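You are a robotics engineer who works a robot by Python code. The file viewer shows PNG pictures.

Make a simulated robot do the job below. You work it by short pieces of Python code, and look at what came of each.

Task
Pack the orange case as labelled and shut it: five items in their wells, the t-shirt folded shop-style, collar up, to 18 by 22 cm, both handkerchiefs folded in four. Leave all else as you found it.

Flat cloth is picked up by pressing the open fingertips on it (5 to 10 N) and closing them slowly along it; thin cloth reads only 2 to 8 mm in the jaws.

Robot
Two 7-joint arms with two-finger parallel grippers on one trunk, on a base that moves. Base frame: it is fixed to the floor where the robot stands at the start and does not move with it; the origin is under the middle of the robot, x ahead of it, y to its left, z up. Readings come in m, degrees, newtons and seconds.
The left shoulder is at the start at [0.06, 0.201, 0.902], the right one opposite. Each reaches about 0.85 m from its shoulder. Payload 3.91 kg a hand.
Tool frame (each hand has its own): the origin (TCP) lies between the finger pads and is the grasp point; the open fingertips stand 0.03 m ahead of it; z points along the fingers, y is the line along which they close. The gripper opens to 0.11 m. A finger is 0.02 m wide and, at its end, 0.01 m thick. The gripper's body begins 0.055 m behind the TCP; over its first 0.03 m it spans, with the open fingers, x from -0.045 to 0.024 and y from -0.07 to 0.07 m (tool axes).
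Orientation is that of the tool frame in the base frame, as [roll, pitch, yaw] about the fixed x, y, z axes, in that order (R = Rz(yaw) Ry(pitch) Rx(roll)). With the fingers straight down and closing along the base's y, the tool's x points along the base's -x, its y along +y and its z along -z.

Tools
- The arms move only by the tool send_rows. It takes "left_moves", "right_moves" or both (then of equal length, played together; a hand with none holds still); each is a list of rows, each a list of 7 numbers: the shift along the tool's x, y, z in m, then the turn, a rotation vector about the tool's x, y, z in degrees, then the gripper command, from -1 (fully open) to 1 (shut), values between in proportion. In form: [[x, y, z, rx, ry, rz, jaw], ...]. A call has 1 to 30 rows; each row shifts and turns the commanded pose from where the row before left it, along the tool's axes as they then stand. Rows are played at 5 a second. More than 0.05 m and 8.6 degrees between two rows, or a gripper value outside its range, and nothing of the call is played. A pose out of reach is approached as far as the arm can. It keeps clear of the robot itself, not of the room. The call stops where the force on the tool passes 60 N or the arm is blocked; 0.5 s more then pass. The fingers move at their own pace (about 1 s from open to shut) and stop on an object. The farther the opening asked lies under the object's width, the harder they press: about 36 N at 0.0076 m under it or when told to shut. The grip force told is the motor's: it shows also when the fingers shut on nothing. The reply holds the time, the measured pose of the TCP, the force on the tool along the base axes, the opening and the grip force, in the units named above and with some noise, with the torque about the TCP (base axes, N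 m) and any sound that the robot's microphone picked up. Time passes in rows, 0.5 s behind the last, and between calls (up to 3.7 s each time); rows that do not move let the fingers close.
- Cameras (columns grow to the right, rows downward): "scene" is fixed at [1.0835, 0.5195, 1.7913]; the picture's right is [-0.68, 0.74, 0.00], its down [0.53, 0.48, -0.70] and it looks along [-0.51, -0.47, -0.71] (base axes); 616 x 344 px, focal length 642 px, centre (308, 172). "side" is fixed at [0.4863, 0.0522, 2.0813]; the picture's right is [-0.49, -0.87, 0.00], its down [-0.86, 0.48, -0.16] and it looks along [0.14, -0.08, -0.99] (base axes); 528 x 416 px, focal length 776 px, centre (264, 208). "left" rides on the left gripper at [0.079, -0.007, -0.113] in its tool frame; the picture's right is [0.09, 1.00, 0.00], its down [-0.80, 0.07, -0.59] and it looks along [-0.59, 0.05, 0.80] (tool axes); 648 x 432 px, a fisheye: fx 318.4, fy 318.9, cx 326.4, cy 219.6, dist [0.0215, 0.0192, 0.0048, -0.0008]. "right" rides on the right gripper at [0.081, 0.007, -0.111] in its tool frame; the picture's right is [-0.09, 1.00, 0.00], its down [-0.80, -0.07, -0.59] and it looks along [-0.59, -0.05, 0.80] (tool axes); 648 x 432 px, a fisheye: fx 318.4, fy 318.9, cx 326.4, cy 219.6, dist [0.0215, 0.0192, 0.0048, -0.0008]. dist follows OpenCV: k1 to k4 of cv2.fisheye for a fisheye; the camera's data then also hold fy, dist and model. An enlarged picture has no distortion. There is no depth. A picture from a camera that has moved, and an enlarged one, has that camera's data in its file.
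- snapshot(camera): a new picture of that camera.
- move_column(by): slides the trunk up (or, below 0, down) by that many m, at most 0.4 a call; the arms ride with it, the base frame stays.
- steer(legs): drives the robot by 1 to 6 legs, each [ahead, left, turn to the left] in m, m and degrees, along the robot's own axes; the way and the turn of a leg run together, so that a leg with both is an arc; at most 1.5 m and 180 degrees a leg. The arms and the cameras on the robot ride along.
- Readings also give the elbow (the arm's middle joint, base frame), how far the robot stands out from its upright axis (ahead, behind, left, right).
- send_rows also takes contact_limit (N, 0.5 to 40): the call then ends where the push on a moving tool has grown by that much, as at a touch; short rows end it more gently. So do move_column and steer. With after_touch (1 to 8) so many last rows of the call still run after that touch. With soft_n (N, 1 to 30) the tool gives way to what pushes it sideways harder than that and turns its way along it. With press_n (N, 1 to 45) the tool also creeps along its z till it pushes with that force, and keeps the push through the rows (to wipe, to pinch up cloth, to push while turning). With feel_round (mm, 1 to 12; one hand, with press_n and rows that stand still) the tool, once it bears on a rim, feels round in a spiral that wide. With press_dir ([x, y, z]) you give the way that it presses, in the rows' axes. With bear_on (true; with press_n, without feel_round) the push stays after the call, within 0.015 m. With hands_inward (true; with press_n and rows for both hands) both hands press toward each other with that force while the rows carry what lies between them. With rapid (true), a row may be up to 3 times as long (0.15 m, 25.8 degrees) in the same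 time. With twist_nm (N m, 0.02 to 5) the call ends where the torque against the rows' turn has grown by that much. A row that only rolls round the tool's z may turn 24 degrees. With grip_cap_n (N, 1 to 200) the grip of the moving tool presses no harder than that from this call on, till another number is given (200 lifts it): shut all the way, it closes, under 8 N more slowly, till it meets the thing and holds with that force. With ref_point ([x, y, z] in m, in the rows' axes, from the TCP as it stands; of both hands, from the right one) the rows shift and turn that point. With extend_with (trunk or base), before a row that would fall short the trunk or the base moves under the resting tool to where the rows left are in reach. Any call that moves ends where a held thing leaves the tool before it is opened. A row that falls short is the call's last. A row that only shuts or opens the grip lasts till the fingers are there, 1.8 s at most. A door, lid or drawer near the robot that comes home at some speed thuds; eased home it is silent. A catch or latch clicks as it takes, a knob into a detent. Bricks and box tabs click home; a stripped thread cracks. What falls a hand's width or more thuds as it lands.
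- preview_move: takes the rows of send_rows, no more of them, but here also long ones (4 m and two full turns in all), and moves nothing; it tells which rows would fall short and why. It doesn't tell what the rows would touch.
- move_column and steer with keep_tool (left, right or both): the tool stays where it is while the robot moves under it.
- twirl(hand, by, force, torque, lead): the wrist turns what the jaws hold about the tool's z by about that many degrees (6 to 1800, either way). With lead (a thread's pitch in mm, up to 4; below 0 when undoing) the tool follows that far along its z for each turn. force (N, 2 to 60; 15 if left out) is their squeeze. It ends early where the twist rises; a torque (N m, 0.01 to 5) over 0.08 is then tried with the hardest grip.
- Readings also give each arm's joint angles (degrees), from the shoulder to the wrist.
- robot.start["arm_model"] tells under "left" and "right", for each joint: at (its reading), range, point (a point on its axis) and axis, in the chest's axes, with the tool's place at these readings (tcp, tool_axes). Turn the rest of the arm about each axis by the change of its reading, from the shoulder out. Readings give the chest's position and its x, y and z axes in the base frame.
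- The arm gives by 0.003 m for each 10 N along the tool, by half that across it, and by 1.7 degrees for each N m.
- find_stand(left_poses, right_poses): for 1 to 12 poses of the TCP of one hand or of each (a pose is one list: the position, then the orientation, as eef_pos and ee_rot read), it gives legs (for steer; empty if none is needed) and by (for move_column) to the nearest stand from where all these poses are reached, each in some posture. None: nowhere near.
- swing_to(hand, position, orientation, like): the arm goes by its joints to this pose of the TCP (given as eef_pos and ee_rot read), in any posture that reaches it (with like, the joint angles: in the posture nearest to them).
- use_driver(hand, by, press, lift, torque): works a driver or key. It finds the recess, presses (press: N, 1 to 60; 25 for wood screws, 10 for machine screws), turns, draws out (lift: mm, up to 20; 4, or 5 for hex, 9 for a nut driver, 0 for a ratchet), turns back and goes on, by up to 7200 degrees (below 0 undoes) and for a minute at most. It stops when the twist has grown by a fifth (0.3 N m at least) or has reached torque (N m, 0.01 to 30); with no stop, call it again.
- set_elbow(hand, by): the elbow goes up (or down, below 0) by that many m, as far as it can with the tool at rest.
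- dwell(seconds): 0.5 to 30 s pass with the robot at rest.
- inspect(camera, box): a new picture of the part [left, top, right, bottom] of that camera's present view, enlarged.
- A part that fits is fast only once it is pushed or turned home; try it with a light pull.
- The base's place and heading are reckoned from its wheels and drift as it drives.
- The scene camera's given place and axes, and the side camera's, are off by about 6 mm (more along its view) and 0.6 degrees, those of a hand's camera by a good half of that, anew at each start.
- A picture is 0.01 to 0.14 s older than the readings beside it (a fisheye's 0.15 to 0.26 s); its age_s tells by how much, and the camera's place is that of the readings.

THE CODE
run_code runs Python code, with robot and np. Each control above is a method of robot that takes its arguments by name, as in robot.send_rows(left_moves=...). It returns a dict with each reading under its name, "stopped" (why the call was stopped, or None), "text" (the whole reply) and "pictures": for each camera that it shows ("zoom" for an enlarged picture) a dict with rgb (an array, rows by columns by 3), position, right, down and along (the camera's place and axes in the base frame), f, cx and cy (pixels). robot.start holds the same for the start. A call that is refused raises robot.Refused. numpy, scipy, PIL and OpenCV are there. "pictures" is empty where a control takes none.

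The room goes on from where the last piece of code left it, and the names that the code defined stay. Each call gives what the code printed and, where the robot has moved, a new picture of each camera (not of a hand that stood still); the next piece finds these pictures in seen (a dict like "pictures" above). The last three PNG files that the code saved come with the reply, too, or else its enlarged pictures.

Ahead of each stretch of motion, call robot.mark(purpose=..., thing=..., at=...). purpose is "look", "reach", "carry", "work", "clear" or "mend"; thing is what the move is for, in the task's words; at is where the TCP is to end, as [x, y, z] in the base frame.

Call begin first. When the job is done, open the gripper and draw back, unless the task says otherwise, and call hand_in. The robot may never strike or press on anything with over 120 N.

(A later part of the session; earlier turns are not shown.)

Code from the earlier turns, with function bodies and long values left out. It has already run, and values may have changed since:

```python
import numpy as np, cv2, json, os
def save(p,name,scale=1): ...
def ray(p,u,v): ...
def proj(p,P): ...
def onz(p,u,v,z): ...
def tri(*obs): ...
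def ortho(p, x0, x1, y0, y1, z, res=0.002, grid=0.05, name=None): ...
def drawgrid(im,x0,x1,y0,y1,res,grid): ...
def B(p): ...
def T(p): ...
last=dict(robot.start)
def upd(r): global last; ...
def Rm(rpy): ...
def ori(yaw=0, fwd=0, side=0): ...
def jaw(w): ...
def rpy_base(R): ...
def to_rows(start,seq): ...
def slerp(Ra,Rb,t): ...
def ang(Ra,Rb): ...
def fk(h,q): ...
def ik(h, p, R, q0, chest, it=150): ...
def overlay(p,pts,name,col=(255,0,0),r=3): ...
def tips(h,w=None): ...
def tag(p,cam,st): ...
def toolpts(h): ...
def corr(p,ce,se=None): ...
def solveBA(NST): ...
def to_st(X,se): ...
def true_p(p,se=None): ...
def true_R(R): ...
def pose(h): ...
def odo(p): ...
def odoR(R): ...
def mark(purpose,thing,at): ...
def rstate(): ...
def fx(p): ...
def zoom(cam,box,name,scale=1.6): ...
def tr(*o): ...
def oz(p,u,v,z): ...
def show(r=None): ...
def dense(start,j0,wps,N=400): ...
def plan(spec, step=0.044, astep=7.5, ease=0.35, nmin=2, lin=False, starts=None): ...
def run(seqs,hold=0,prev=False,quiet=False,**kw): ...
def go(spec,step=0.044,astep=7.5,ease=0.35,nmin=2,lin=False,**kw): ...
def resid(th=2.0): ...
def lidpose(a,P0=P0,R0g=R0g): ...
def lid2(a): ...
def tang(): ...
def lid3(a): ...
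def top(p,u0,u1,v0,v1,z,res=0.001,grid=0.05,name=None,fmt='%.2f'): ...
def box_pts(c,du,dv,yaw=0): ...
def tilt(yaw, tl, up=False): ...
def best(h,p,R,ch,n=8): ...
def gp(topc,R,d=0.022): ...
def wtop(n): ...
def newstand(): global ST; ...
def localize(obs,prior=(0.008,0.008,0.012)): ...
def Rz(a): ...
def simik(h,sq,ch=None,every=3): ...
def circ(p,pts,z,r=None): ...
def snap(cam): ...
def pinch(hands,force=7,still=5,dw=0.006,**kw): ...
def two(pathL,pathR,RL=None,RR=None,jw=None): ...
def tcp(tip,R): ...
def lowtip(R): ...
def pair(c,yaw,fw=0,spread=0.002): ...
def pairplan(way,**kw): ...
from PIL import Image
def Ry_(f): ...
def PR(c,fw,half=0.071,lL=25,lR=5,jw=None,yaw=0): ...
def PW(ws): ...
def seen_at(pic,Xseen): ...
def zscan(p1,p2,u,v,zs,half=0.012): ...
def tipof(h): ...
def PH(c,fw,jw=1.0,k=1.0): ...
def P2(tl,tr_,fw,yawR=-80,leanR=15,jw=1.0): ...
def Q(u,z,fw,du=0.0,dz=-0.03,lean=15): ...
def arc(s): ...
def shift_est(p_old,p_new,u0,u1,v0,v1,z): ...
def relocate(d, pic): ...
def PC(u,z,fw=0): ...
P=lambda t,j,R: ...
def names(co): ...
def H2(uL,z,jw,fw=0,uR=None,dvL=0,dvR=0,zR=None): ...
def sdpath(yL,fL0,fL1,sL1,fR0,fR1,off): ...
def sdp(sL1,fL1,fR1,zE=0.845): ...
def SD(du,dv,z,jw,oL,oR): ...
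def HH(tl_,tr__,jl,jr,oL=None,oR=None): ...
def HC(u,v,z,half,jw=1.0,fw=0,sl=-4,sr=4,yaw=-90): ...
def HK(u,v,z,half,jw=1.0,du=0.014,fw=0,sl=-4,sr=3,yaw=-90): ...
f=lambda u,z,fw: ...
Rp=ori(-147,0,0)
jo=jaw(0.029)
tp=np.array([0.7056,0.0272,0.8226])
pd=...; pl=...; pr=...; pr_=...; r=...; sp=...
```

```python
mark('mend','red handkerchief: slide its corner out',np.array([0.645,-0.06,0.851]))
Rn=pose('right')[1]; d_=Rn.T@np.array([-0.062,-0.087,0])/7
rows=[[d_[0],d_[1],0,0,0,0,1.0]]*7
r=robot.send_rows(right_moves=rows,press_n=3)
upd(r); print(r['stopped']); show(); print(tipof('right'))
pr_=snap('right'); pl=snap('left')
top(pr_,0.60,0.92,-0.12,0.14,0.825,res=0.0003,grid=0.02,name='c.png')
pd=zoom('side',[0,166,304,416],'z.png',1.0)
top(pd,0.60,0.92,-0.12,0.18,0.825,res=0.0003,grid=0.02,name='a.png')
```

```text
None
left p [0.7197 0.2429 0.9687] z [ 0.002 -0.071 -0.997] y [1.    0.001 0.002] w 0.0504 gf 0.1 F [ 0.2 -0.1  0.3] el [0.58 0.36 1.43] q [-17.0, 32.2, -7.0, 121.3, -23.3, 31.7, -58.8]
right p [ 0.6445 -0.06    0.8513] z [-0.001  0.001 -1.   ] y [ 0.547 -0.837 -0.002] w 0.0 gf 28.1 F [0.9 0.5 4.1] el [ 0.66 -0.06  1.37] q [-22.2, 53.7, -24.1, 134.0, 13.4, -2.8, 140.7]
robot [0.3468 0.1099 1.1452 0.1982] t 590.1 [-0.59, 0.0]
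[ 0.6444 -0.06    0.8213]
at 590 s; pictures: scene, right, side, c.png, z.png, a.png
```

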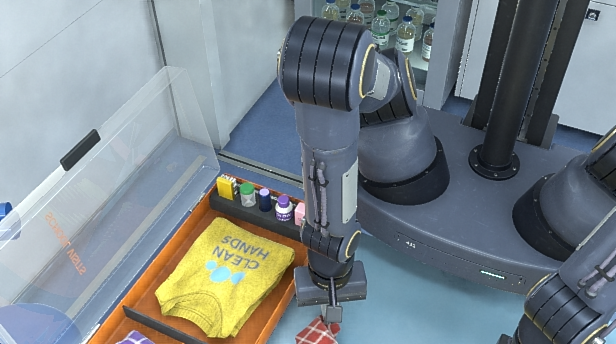

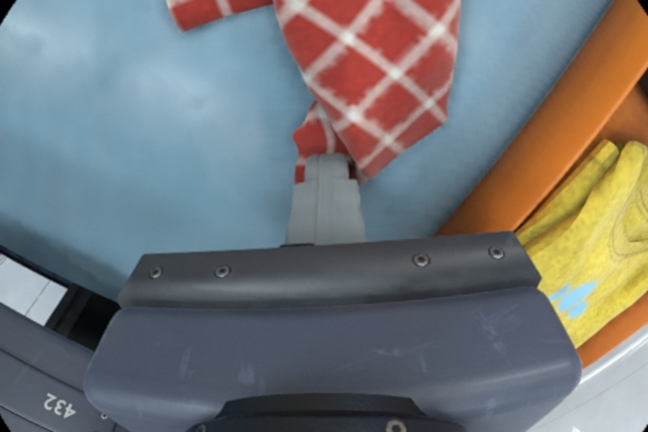

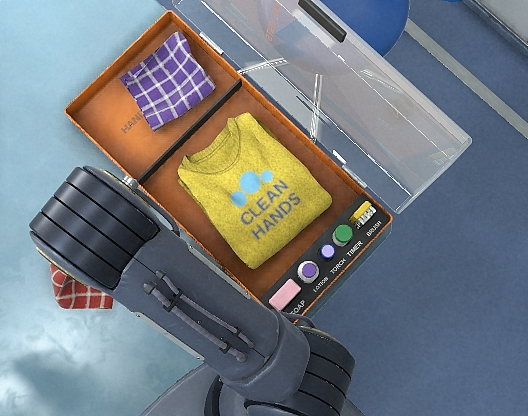

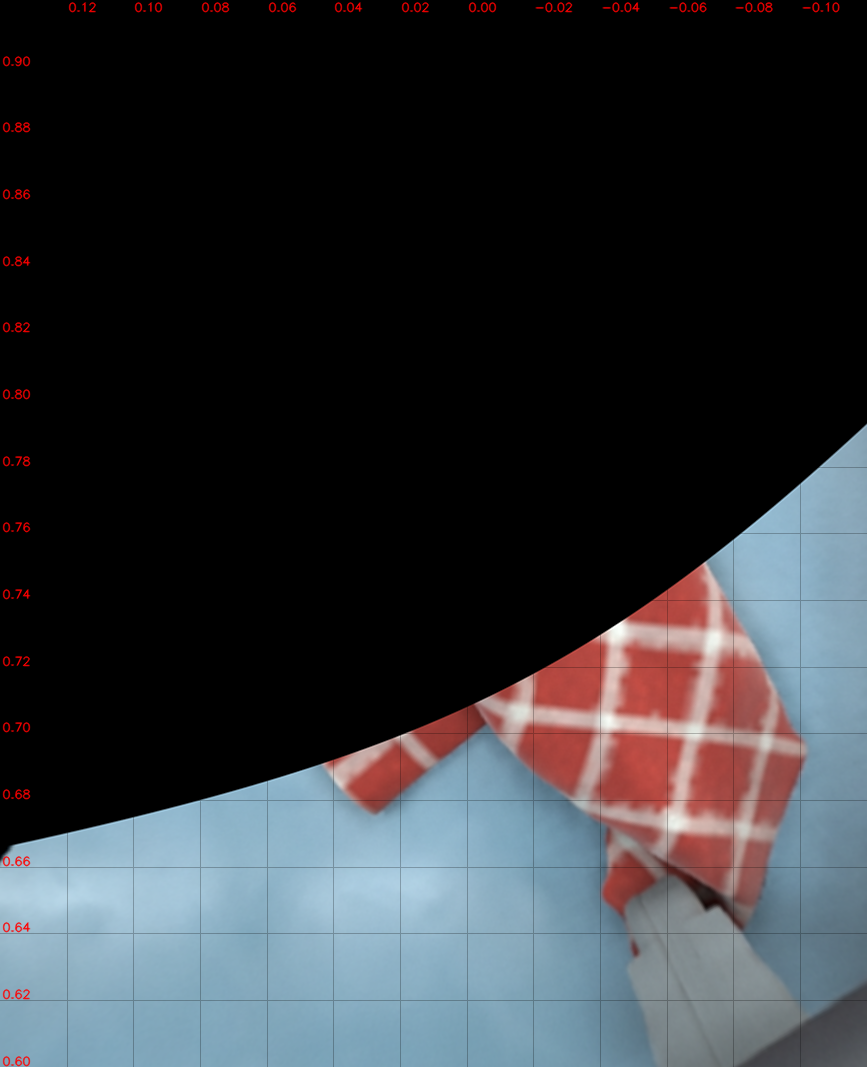

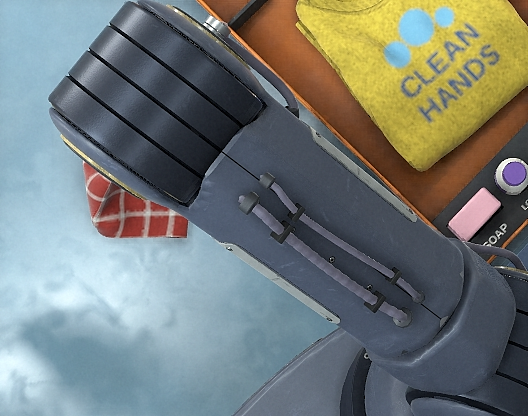

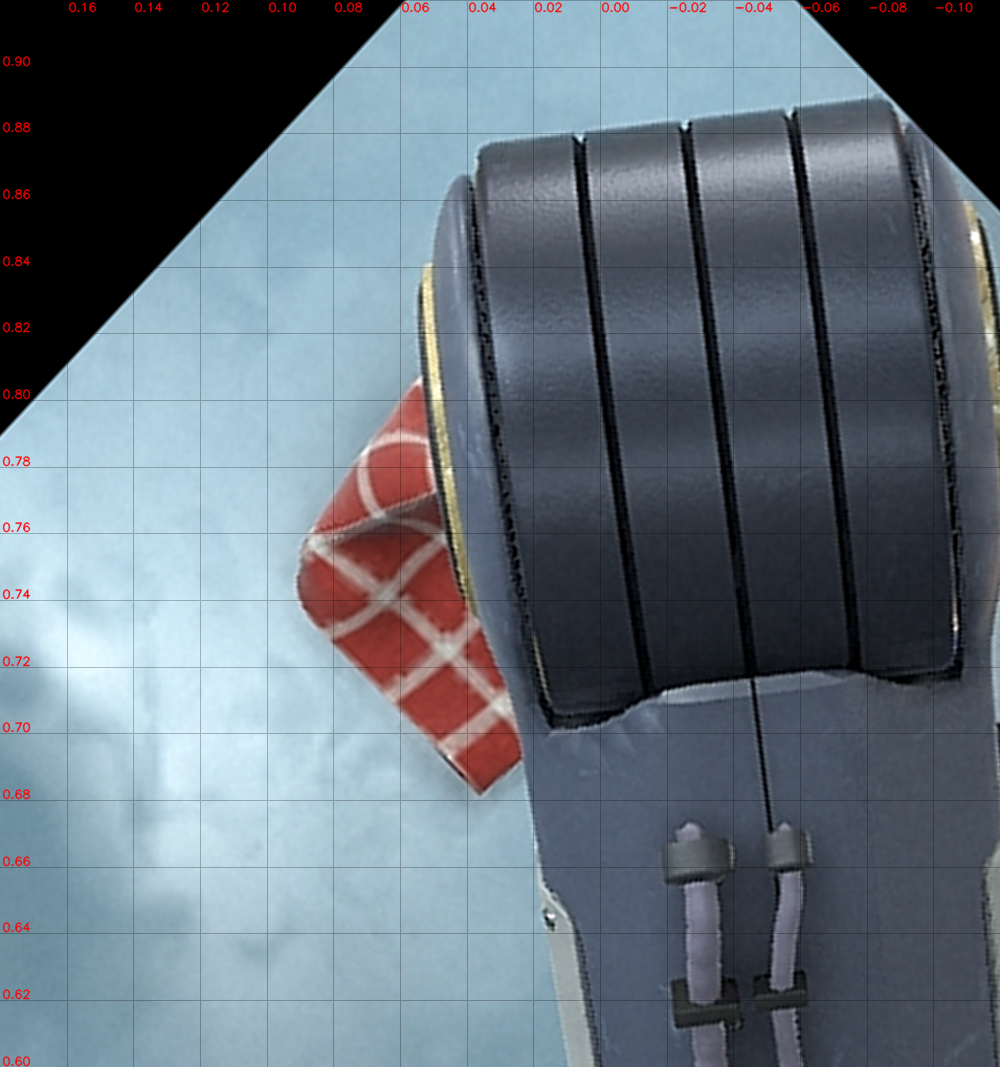

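```python
mark('mend','red handkerchief: take the left corner',tcp(np.array([0.70,0.06,0.89]),ori(-70,0,-8)))
jo=jaw(0.036)
w=[{'left':P([0.715,0.20,0.93],jo,ori(-85,0,-6)),'right':P([0.645,-0.062,0.865],1.0,ori(-145,0,0))},
   {'left':P([0.70,0.075,0.895],jo,ori(-70,0,-10)),'right':P([0.64,-0.10,0.935],jo,ori(-105,0,6))}]
pr=go(PW(w),prev=True)
if 'every row' in pr['text']:
    r=go(PW(w))
pr_=snap('right'); pl=snap('left')
a=top(pr_,0.60,0.90,-0.13,0.11,0.825,res=0.0003,grid=0.02)
b=top(pl,0.60,0.90,-0.10,0.14,0.825,res=0.0003,grid=0.02)
Image.fromarray(np.hstack([b,a])).save('c.png')
Image.fromarray(np.hstack([pl['rgb'],pr_['rgb']])).resize((1944,648)).save('b.png')
pd=zoom('side',[0,166,304,416],'z.png',1.0)
top(pd,0.60,0.92,-0.12,0.18,0.825,res=0.0003,grid=0.02,name='a.png')
```

```text
8 rows; every row is in reach
  | left joints allow a turn about the tool's z of: [190.0, -270.0]
  | right joints allow a turn about the tool's z of: [140.0, -340.0]
left p [0.7004 0.0799 0.9242] z [-0.004 -0.174 -0.985] y [ 0.939  0.338 -0.064] w 0.0353 gf 0.1 F [ 0.4 -0.1  0. ] el [0.62 0.24 1.4 ] q [-35.9, 50.5, -5.7, 114.0, -11.0, 21.5, -27.6]
right p [ 0.6401 -0.1046  0.9639] z [-0.004  0.106 -0.994] y [ 0.966 -0.258 -0.031] w 0.0367 gf 0.1 F [ 0.2 -0.2 -0.7] el [ 0.52 -0.15  1.46] q [-21.8, 21.7, -31.4, 137.4, -7.3, 22.2, 104.4]
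robot [0.3467 0.1092 1.1452 0.1982] t 592.9 [-0.59, 0.0]
at 593 s; pictures: scene, right, left, side, b.png, z.png, a.png
```

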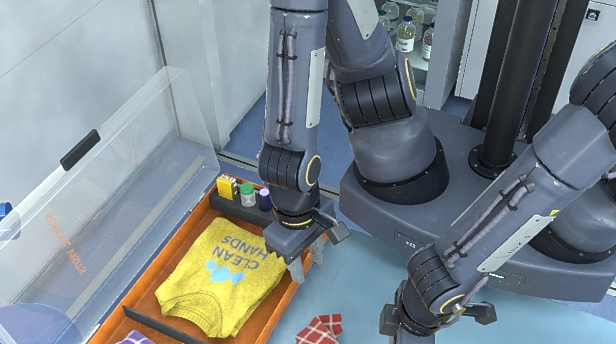

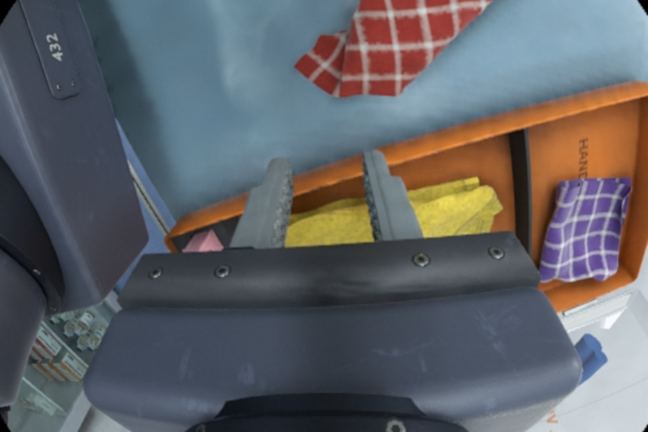

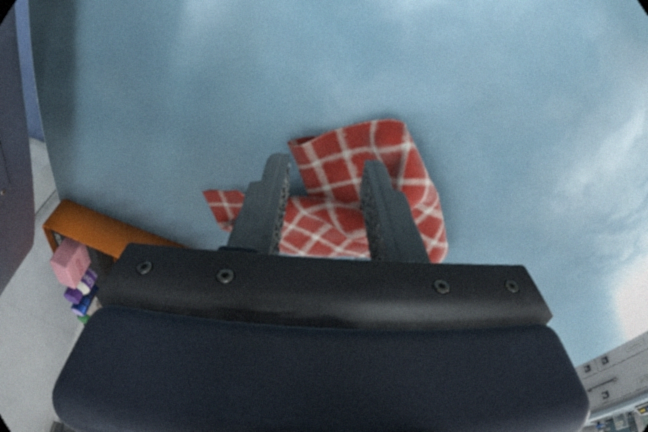

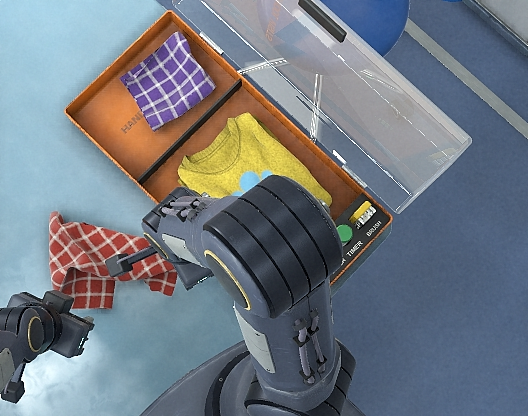

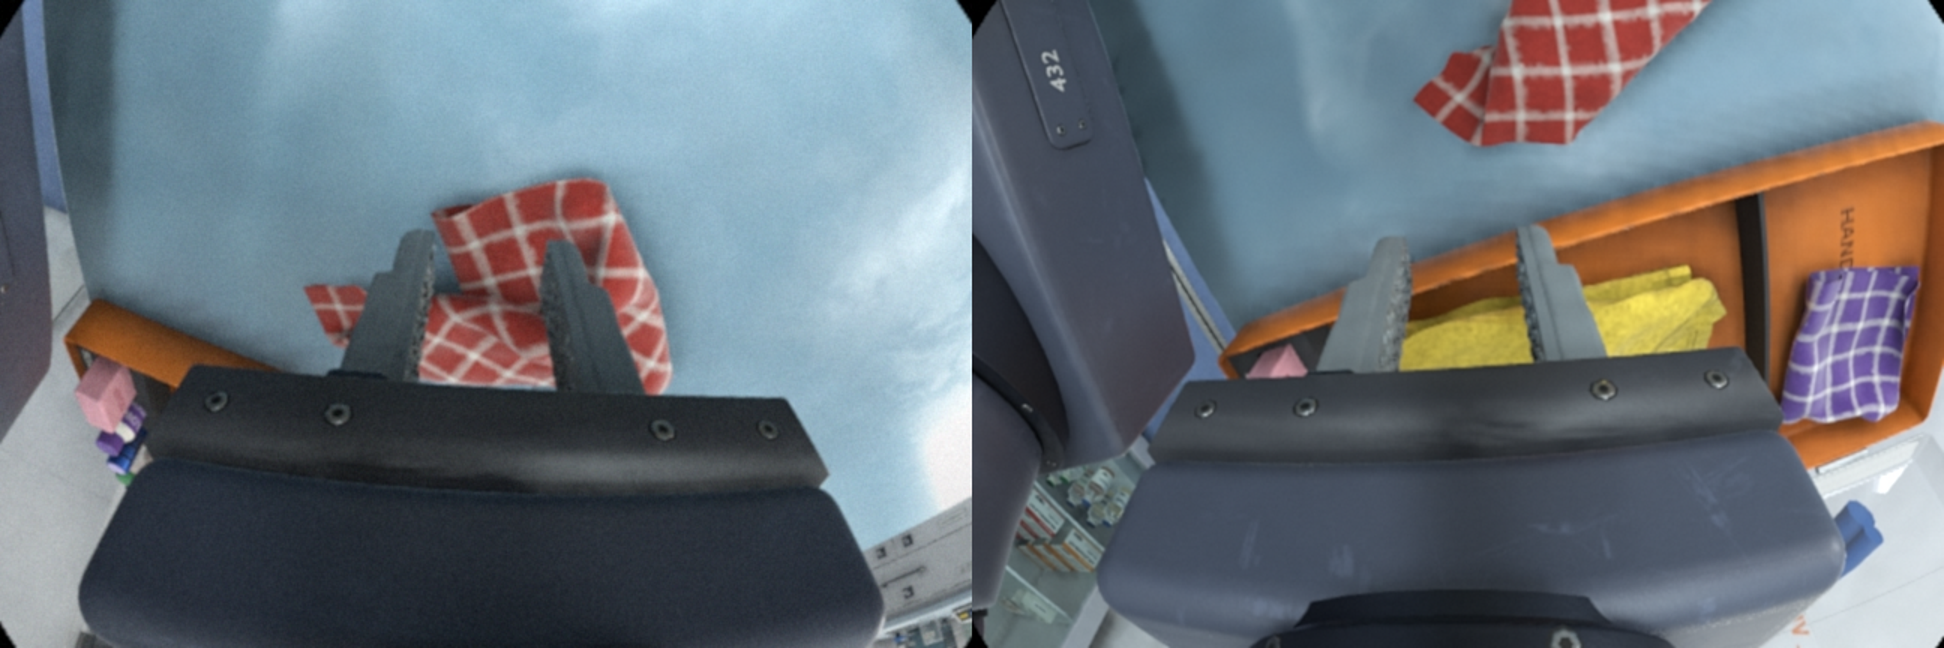

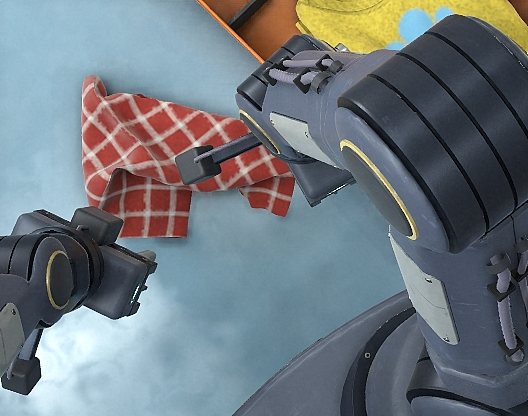

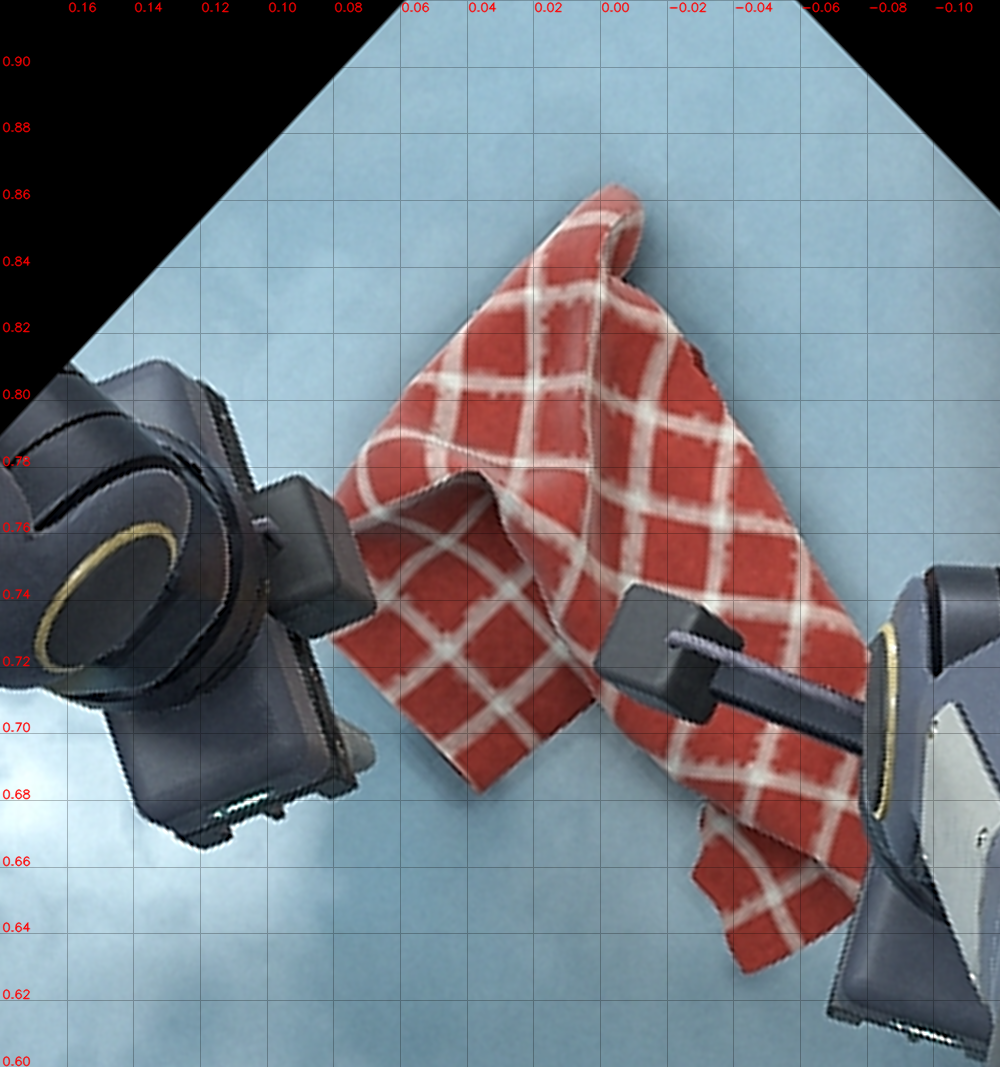

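```python
z1=zoom('left',[270,105,370,205],'a.png',1.5)
z2=zoom('right',[280,10,400,110],'b.png',1.5)
z3=zoom('side',[45,250,185,320],'c.png',2.5)
```

```text
at 593 s; pictures: a.png, b.png, c.png
```

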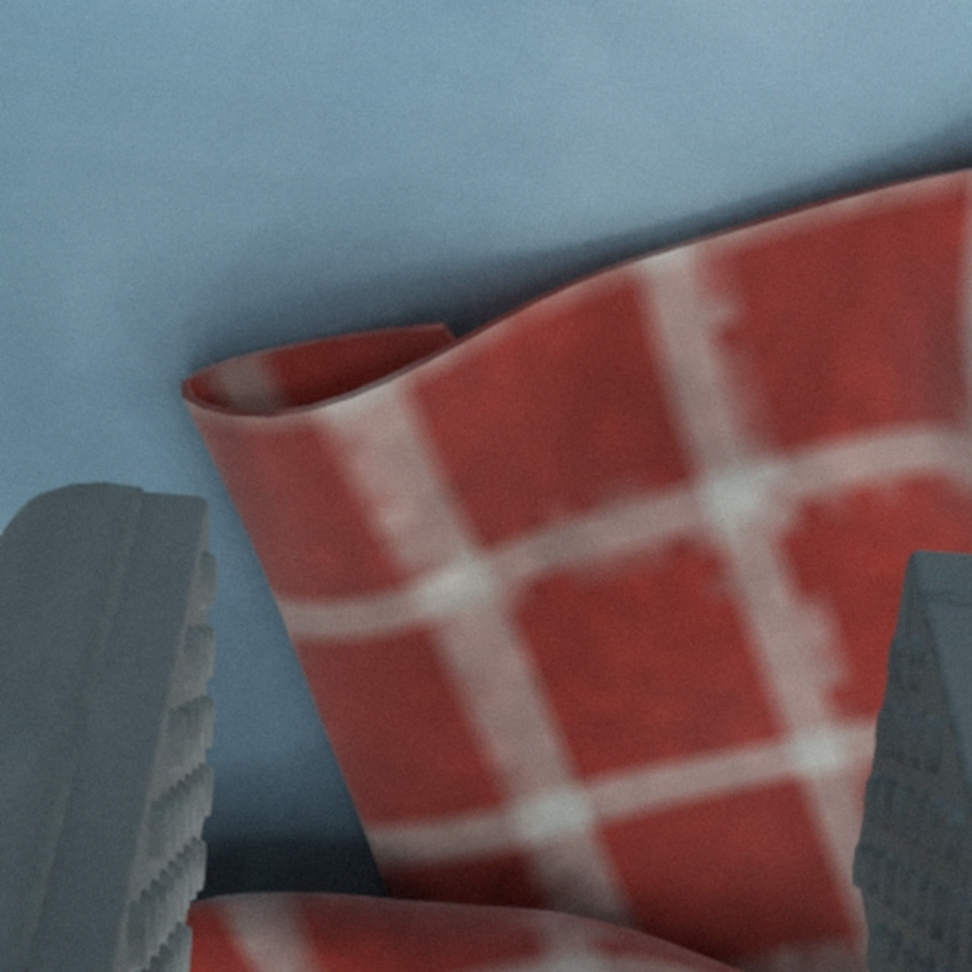

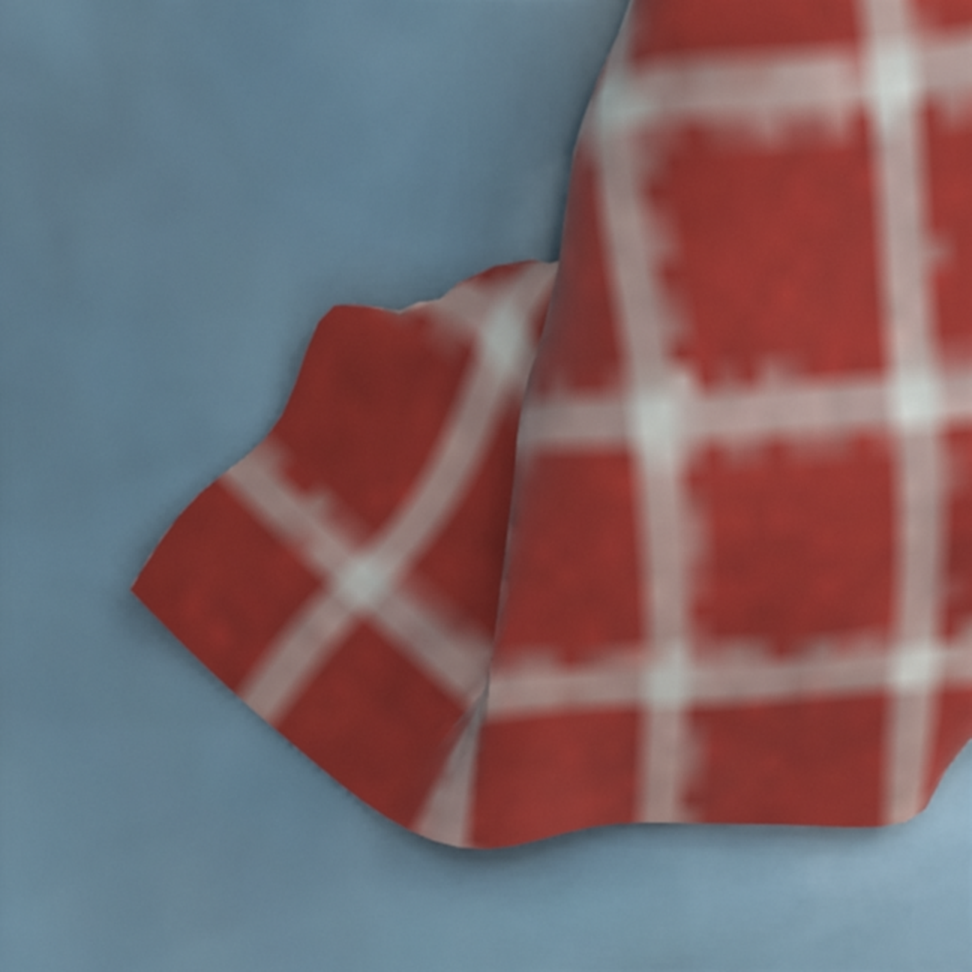

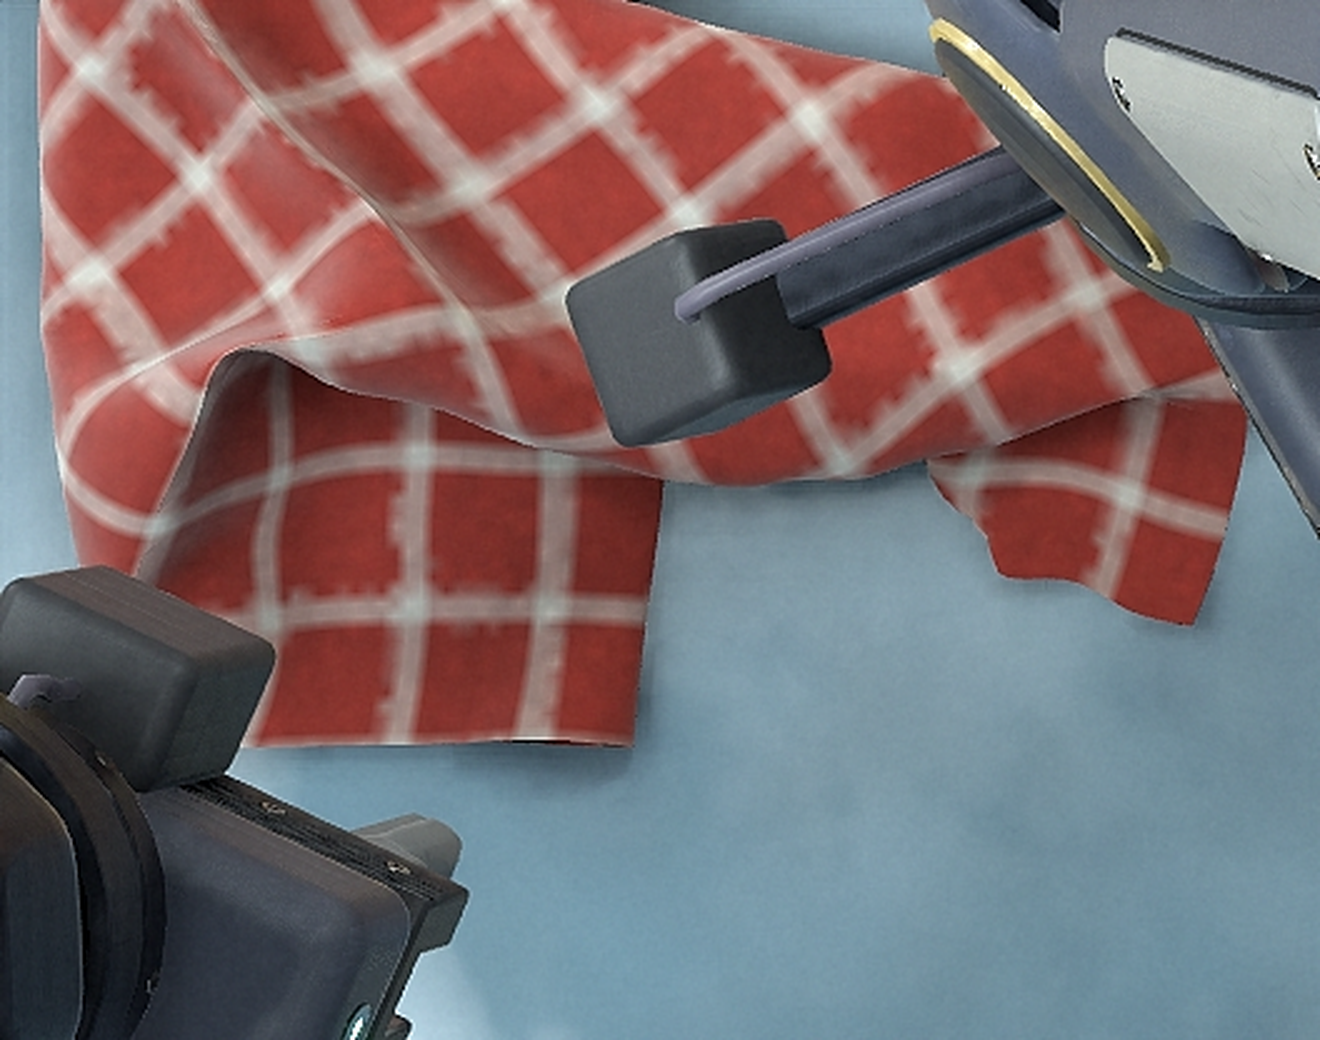

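```python
print(z1['rgb'].shape,z3['rgb'].shape)
N_=tr((z1,183/1.5,388/1.5),(z3,634/2.5,745/2.5)); print(N_)
C1_=tr((z2,133/1.5,589/1.5),(z3,1194/2.5,624/2.5)); print(C1_)
N_=np.array(N_[0] if isinstance(N_,tuple) else N_)
e1=np.array([0.755,0.655,0]); e2=np.array([0.655,-0.755,0])
tp=N_+0.0095*e1+0.011*e2; tp[2]=0.8235
Rp=ori(-49,0,-2); jo=jaw(0.030)
print(tp)
sp={'left':[P(tp+[0,0.004,0.04],jo,Rp),P(tp+[0,0,0.001],jo,Rp)],'right':[P([0.635,-0.112,0.94],jaw(0.036),ori(-120,0,10)),P([0.63,-0.118,0.942],jaw(0.036),ori(-130,0,12))]}
pr=go(sp,prev=True,step=0.025)
if 'every row' in pr['text']:
    mark('mend','red handkerchief: take the left corner',tcp(tp,Rp))
    r=go(sp,step=0.025)
pl=snap('left')
top(pl,0.64,0.76,-0.02,0.10,0.824,res=0.00015,grid=0.01,name='c.png')
```

```text
(972, 972, 3) (1040, 1320, 3)
(array([0.7228, 0.0399, 0.8534]), [53.5, 53.5])
(array([ 0.6801, -0.04  ,  1.1896]), [10.0, 10.0])
[0.7371 0.0378 0.8235]
7 rows; every row is in reach
  | left joints allow a turn about the tool's z of: [210.0, -230.0]
  | right joints allow a turn about the tool's z of: [120.0, -350.0]
left p [0.7368 0.0381 0.8547] z [ 0.002 -0.035 -0.999] y [ 0.755  0.655 -0.021] w 0.0315 gf 0.0 F [-0.1  0.1 -0.2] el [0.63 0.15 1.34] q [-44.5, 68.8, -13.6, 96.8, -3.5, 26.2, -7.8]
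right p [ 0.6293 -0.1231  0.9715] z [ 0.001  0.205 -0.979] y [ 0.768 -0.627 -0.131] w 0.0367 gf 0.2 F [ 0.4 -0.2 -0.4] el [ 0.5  -0.18  1.46] q [-13.0, 16.7, -31.2, 137.8, 1.7, 25.2, 111.5]
robot [0.3467 0.1088 1.1456 0.1982] t 594.8 [-0.59, 0.0]
at 595 s; pictures: scene, right, left, side, c.png
```

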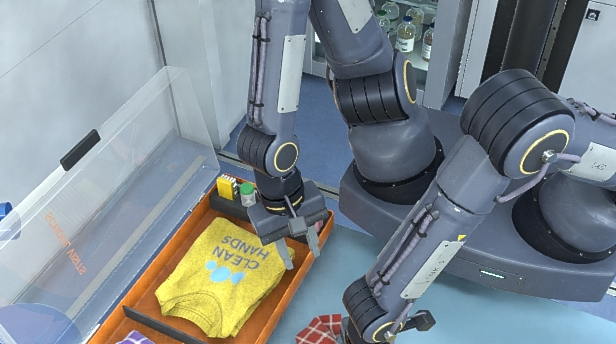

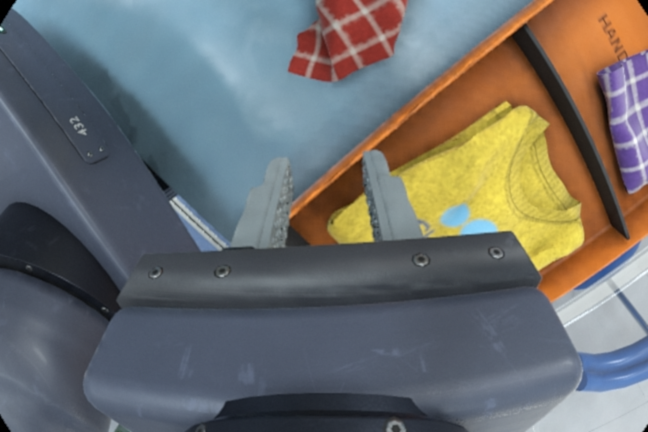

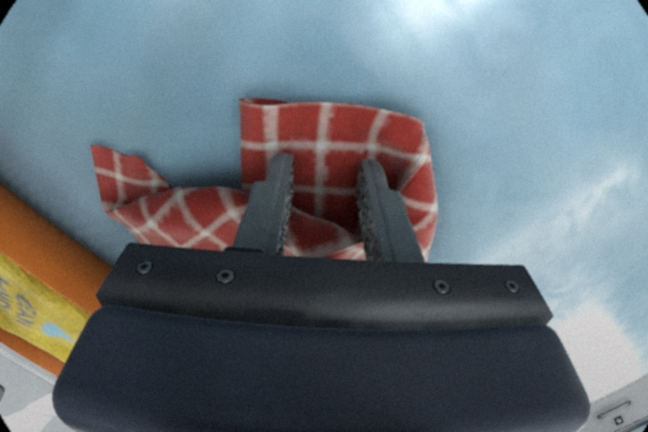

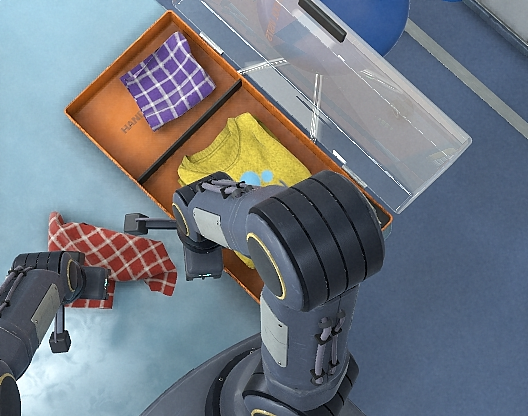

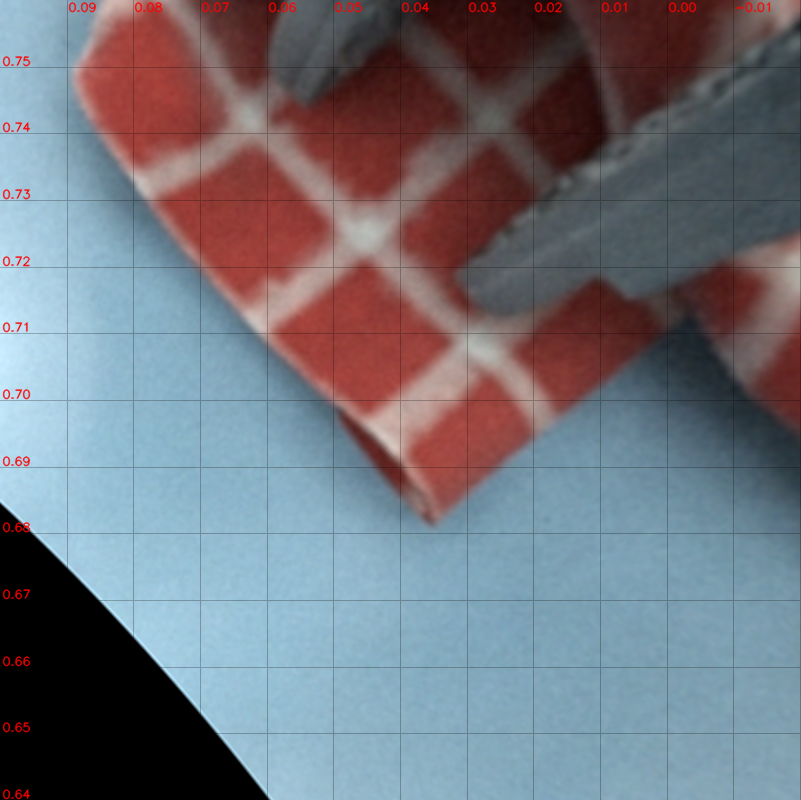

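```python
show()
```

```text
left p [0.7368 0.0381 0.8547] z [ 0.002 -0.035 -0.999] y [ 0.755  0.655 -0.021] w 0.0315 gf 0.0 F [-0.1  0.1 -0.2] el [0.63 0.15 1.34] q [-44.5, 68.8, -13.6, 96.8, -3.5, 26.2, -7.8]
right p [ 0.6293 -0.1231  0.9715] z [ 0.001  0.205 -0.979] y [ 0.768 -0.627 -0.131] w 0.0367 gf 0.2 F [ 0.4 -0.2 -0.4] el [ 0.5  -0.18  1.46] q [-13.0, 16.7, -31.2, 137.8, 1.7, 25.2, 111.5]
robot [0.3467 0.1088 1.1456 0.1982] t 594.8 [-0.59, 0.0]
at 595 s; pictures: none, as the robot has not moved
```

```python
pl=snap('left'); prr=snap('right'); ps=zoom('side',[0,166,304,416],'s.png'); pc=snap('scene')
a=top(pl,0.60,0.90,-0.15,0.15,0.83,res=0.0005)
b=top(prr,0.60,0.90,-0.15,0.15,0.83,res=0.0005)
Image.fromarray(np.hstack([a,b])).save('a.png')
Image.fromarray(np.hstack([pl['rgb'],prr['rgb']])).save('b.png')
Image.fromarray(pc['rgb']).resize((1232,688)).save('c.png')
```

```text
at 595 s; pictures: a.png, b.png, c.png
```

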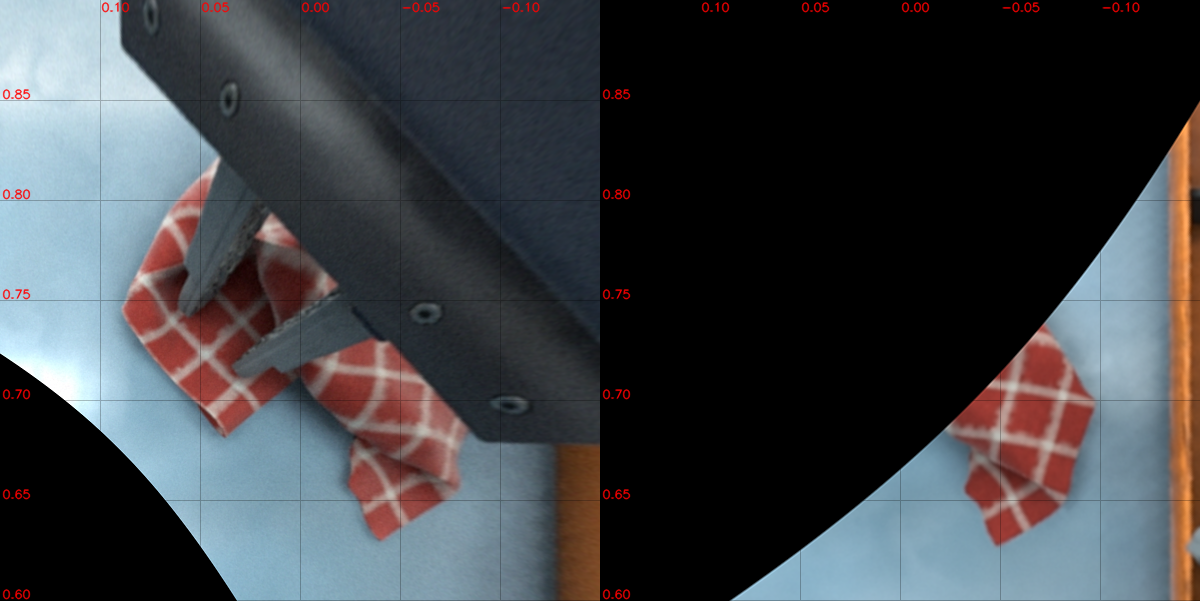

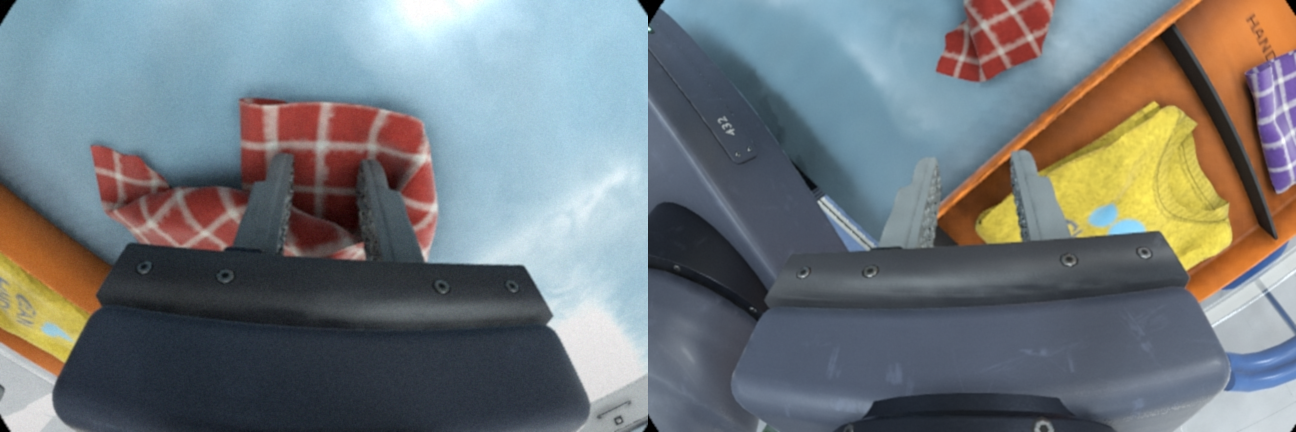

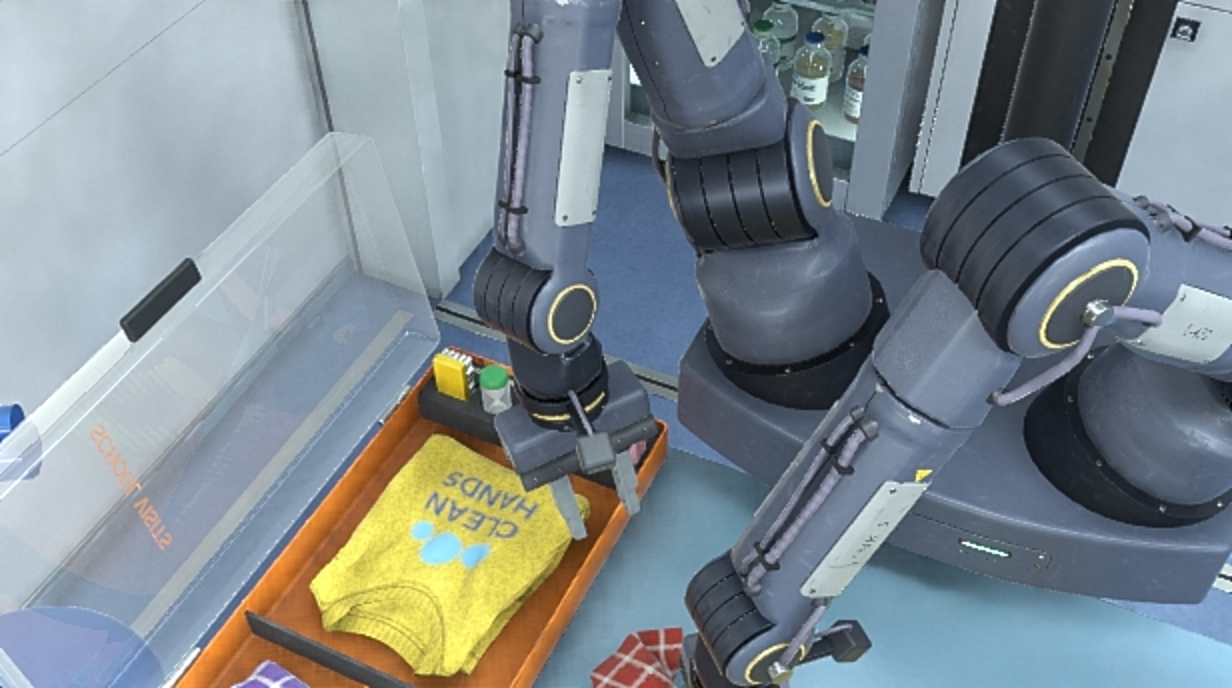

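```python
Rl=ori(-49,0,-2)
t0=tipof('left'); print(t0)
tg=np.array([0.696,0.033,0.8245])
mark('mend','red handkerchief',tcp(tg,Rl))
spec={'left':[P(t0+[-0.004,0,0.02],jaw(0.031),Rl),P(tg+[0.002,0,0.022],jaw(0.031),Rl),P(tg,jaw(0.031),Rl)]}
r=go(spec,step=0.02)
pl=snap('left')
top(pl,0.62,0.82,-0.07,0.13,0.826,res=0.0004,name='a.png',grid=0.02)
Image.fromarray(pl['rgb']).resize((1296,864)).save('b.png')
```

```text
[0.7369 0.0371 0.8247]
  | left joints allow a turn about the tool's z of: [220.0, -230.0]
left p [0.6963 0.0346 0.8546] z [ 0.004 -0.036 -0.999] y [ 0.755  0.655 -0.021] w 0.0315 gf 0.0 F [0.1 0.2 0. ] el [0.61 0.13 1.35] q [-48.9, 67.8, -13.4, 103.2, -2.6, 21.6, -4.4]
right p [ 0.6294 -0.1232  0.9714] z [ 0.001  0.205 -0.979] y [ 0.769 -0.626 -0.131] w 0.0367 gf 0.1 F [ 0.  -0.2 -0.4] el [ 0.5  -0.18  1.46] q [-13.1, 16.7, -31.2, 137.8, 1.7, 25.2, 111.5]
robot [0.3466 0.1087 1.1456 0.1982] t 596.5 [-0.59, 0.0]
at 597 s; pictures: scene, left, side, a.png, b.png
```

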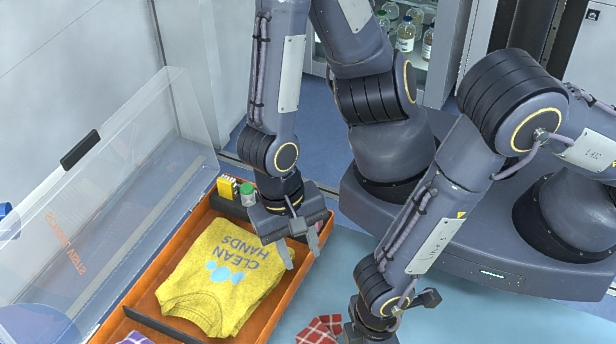

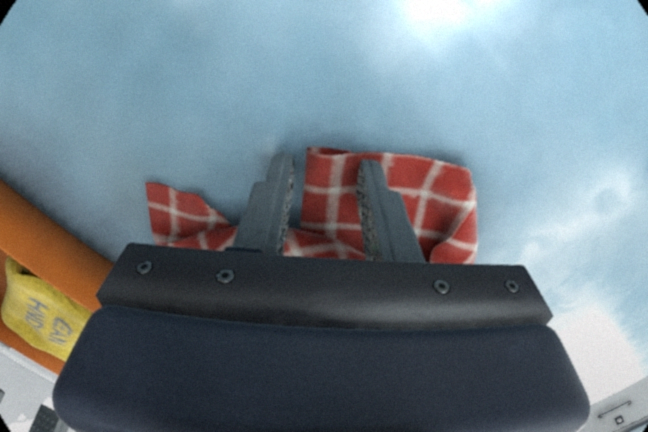

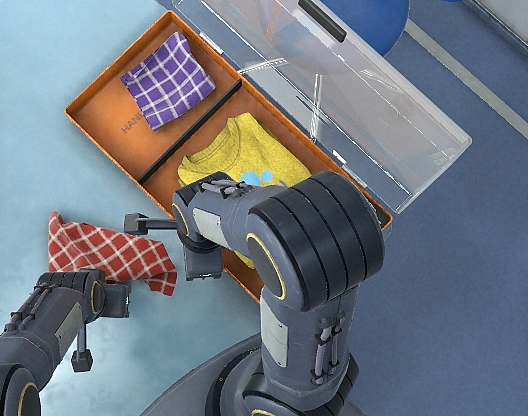

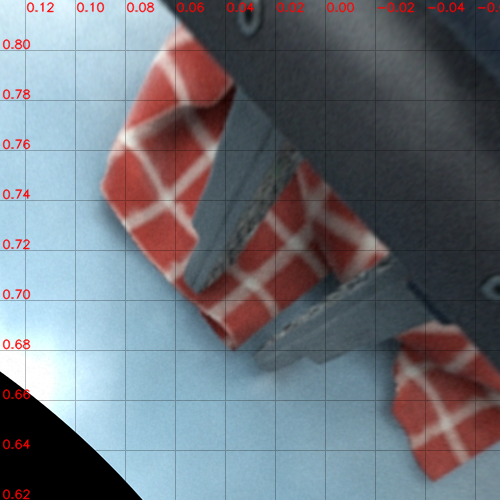

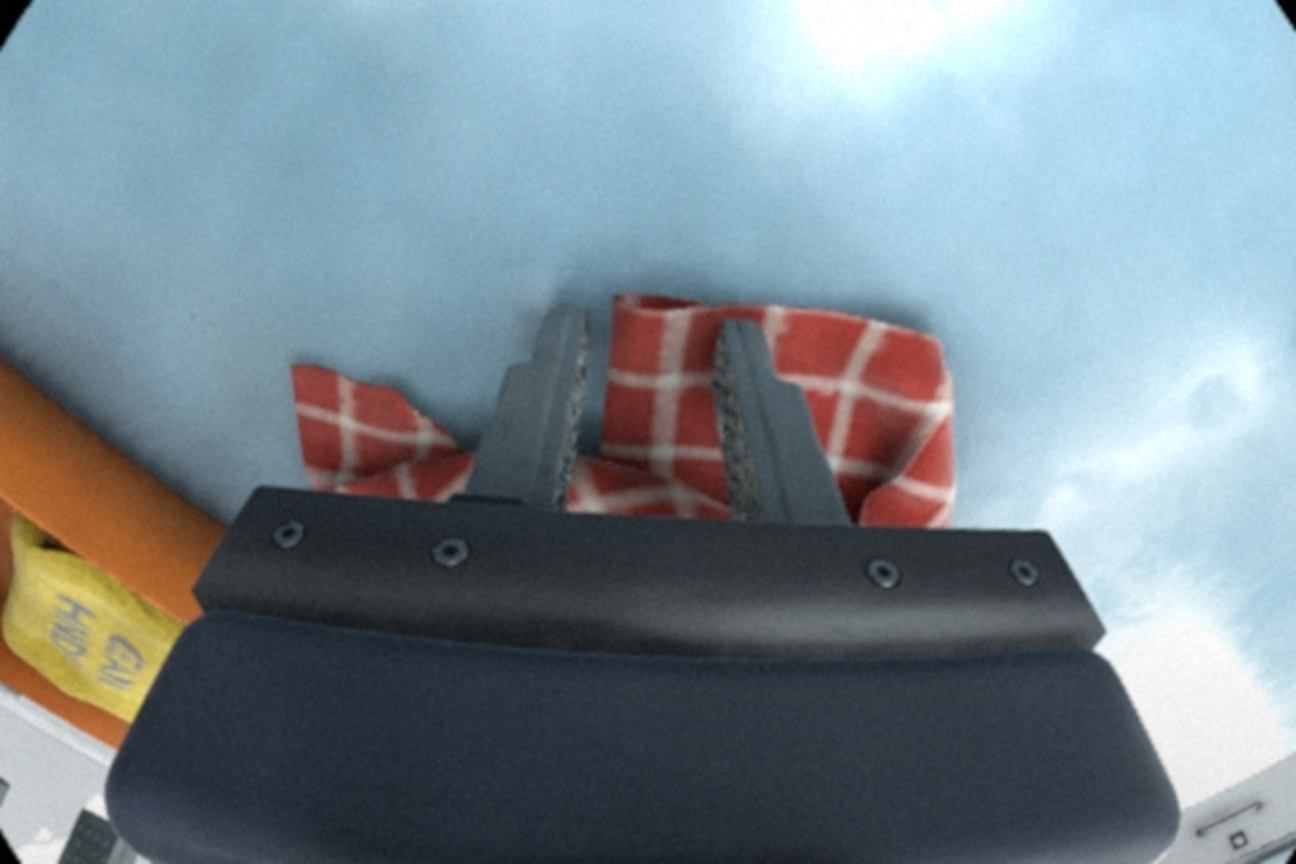

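```python
tg=np.array([0.696,0.033,0.8225])
mark('mend','red handkerchief',tcp(tg,Rl))
r=pinch(['left'],force=4,still=3,dw=0.005)
print(tipof('left'))
pl=snap('left')
Image.fromarray(pl['rgb']).resize((1296,864)).save('b.png')
```

```text
| left joints allow a turn about the tool's z of: [220.0, -230.0]
left p [0.6967 0.0338 0.8516] z [ 0.002 -0.029 -1.   ] y [ 0.755  0.655 -0.017] w 0.0018 gf 35.2 F [-0.5  0.4  4.6] el [0.61 0.13 1.34] q [-49.0, 68.5, -13.5, 102.6, -2.6, 22.0, -4.2]
right p [ 0.6294 -0.1232  0.9714] z [ 0.001  0.205 -0.979] y [ 0.769 -0.626 -0.131] w 0.0367 gf 0.0 F [ 0.4 -0.1 -0.4] el [ 0.5  -0.18  1.46] q [-13.0, 16.7, -31.1, 137.8, 1.7, 25.2, 111.5]
robot [0.3464 0.1087 1.1456 0.1982] t 600.7 [-0.59, 0.0]
[0.6967 0.0329 0.8216]
at 601 s; pictures: scene, left, side, b.png
```

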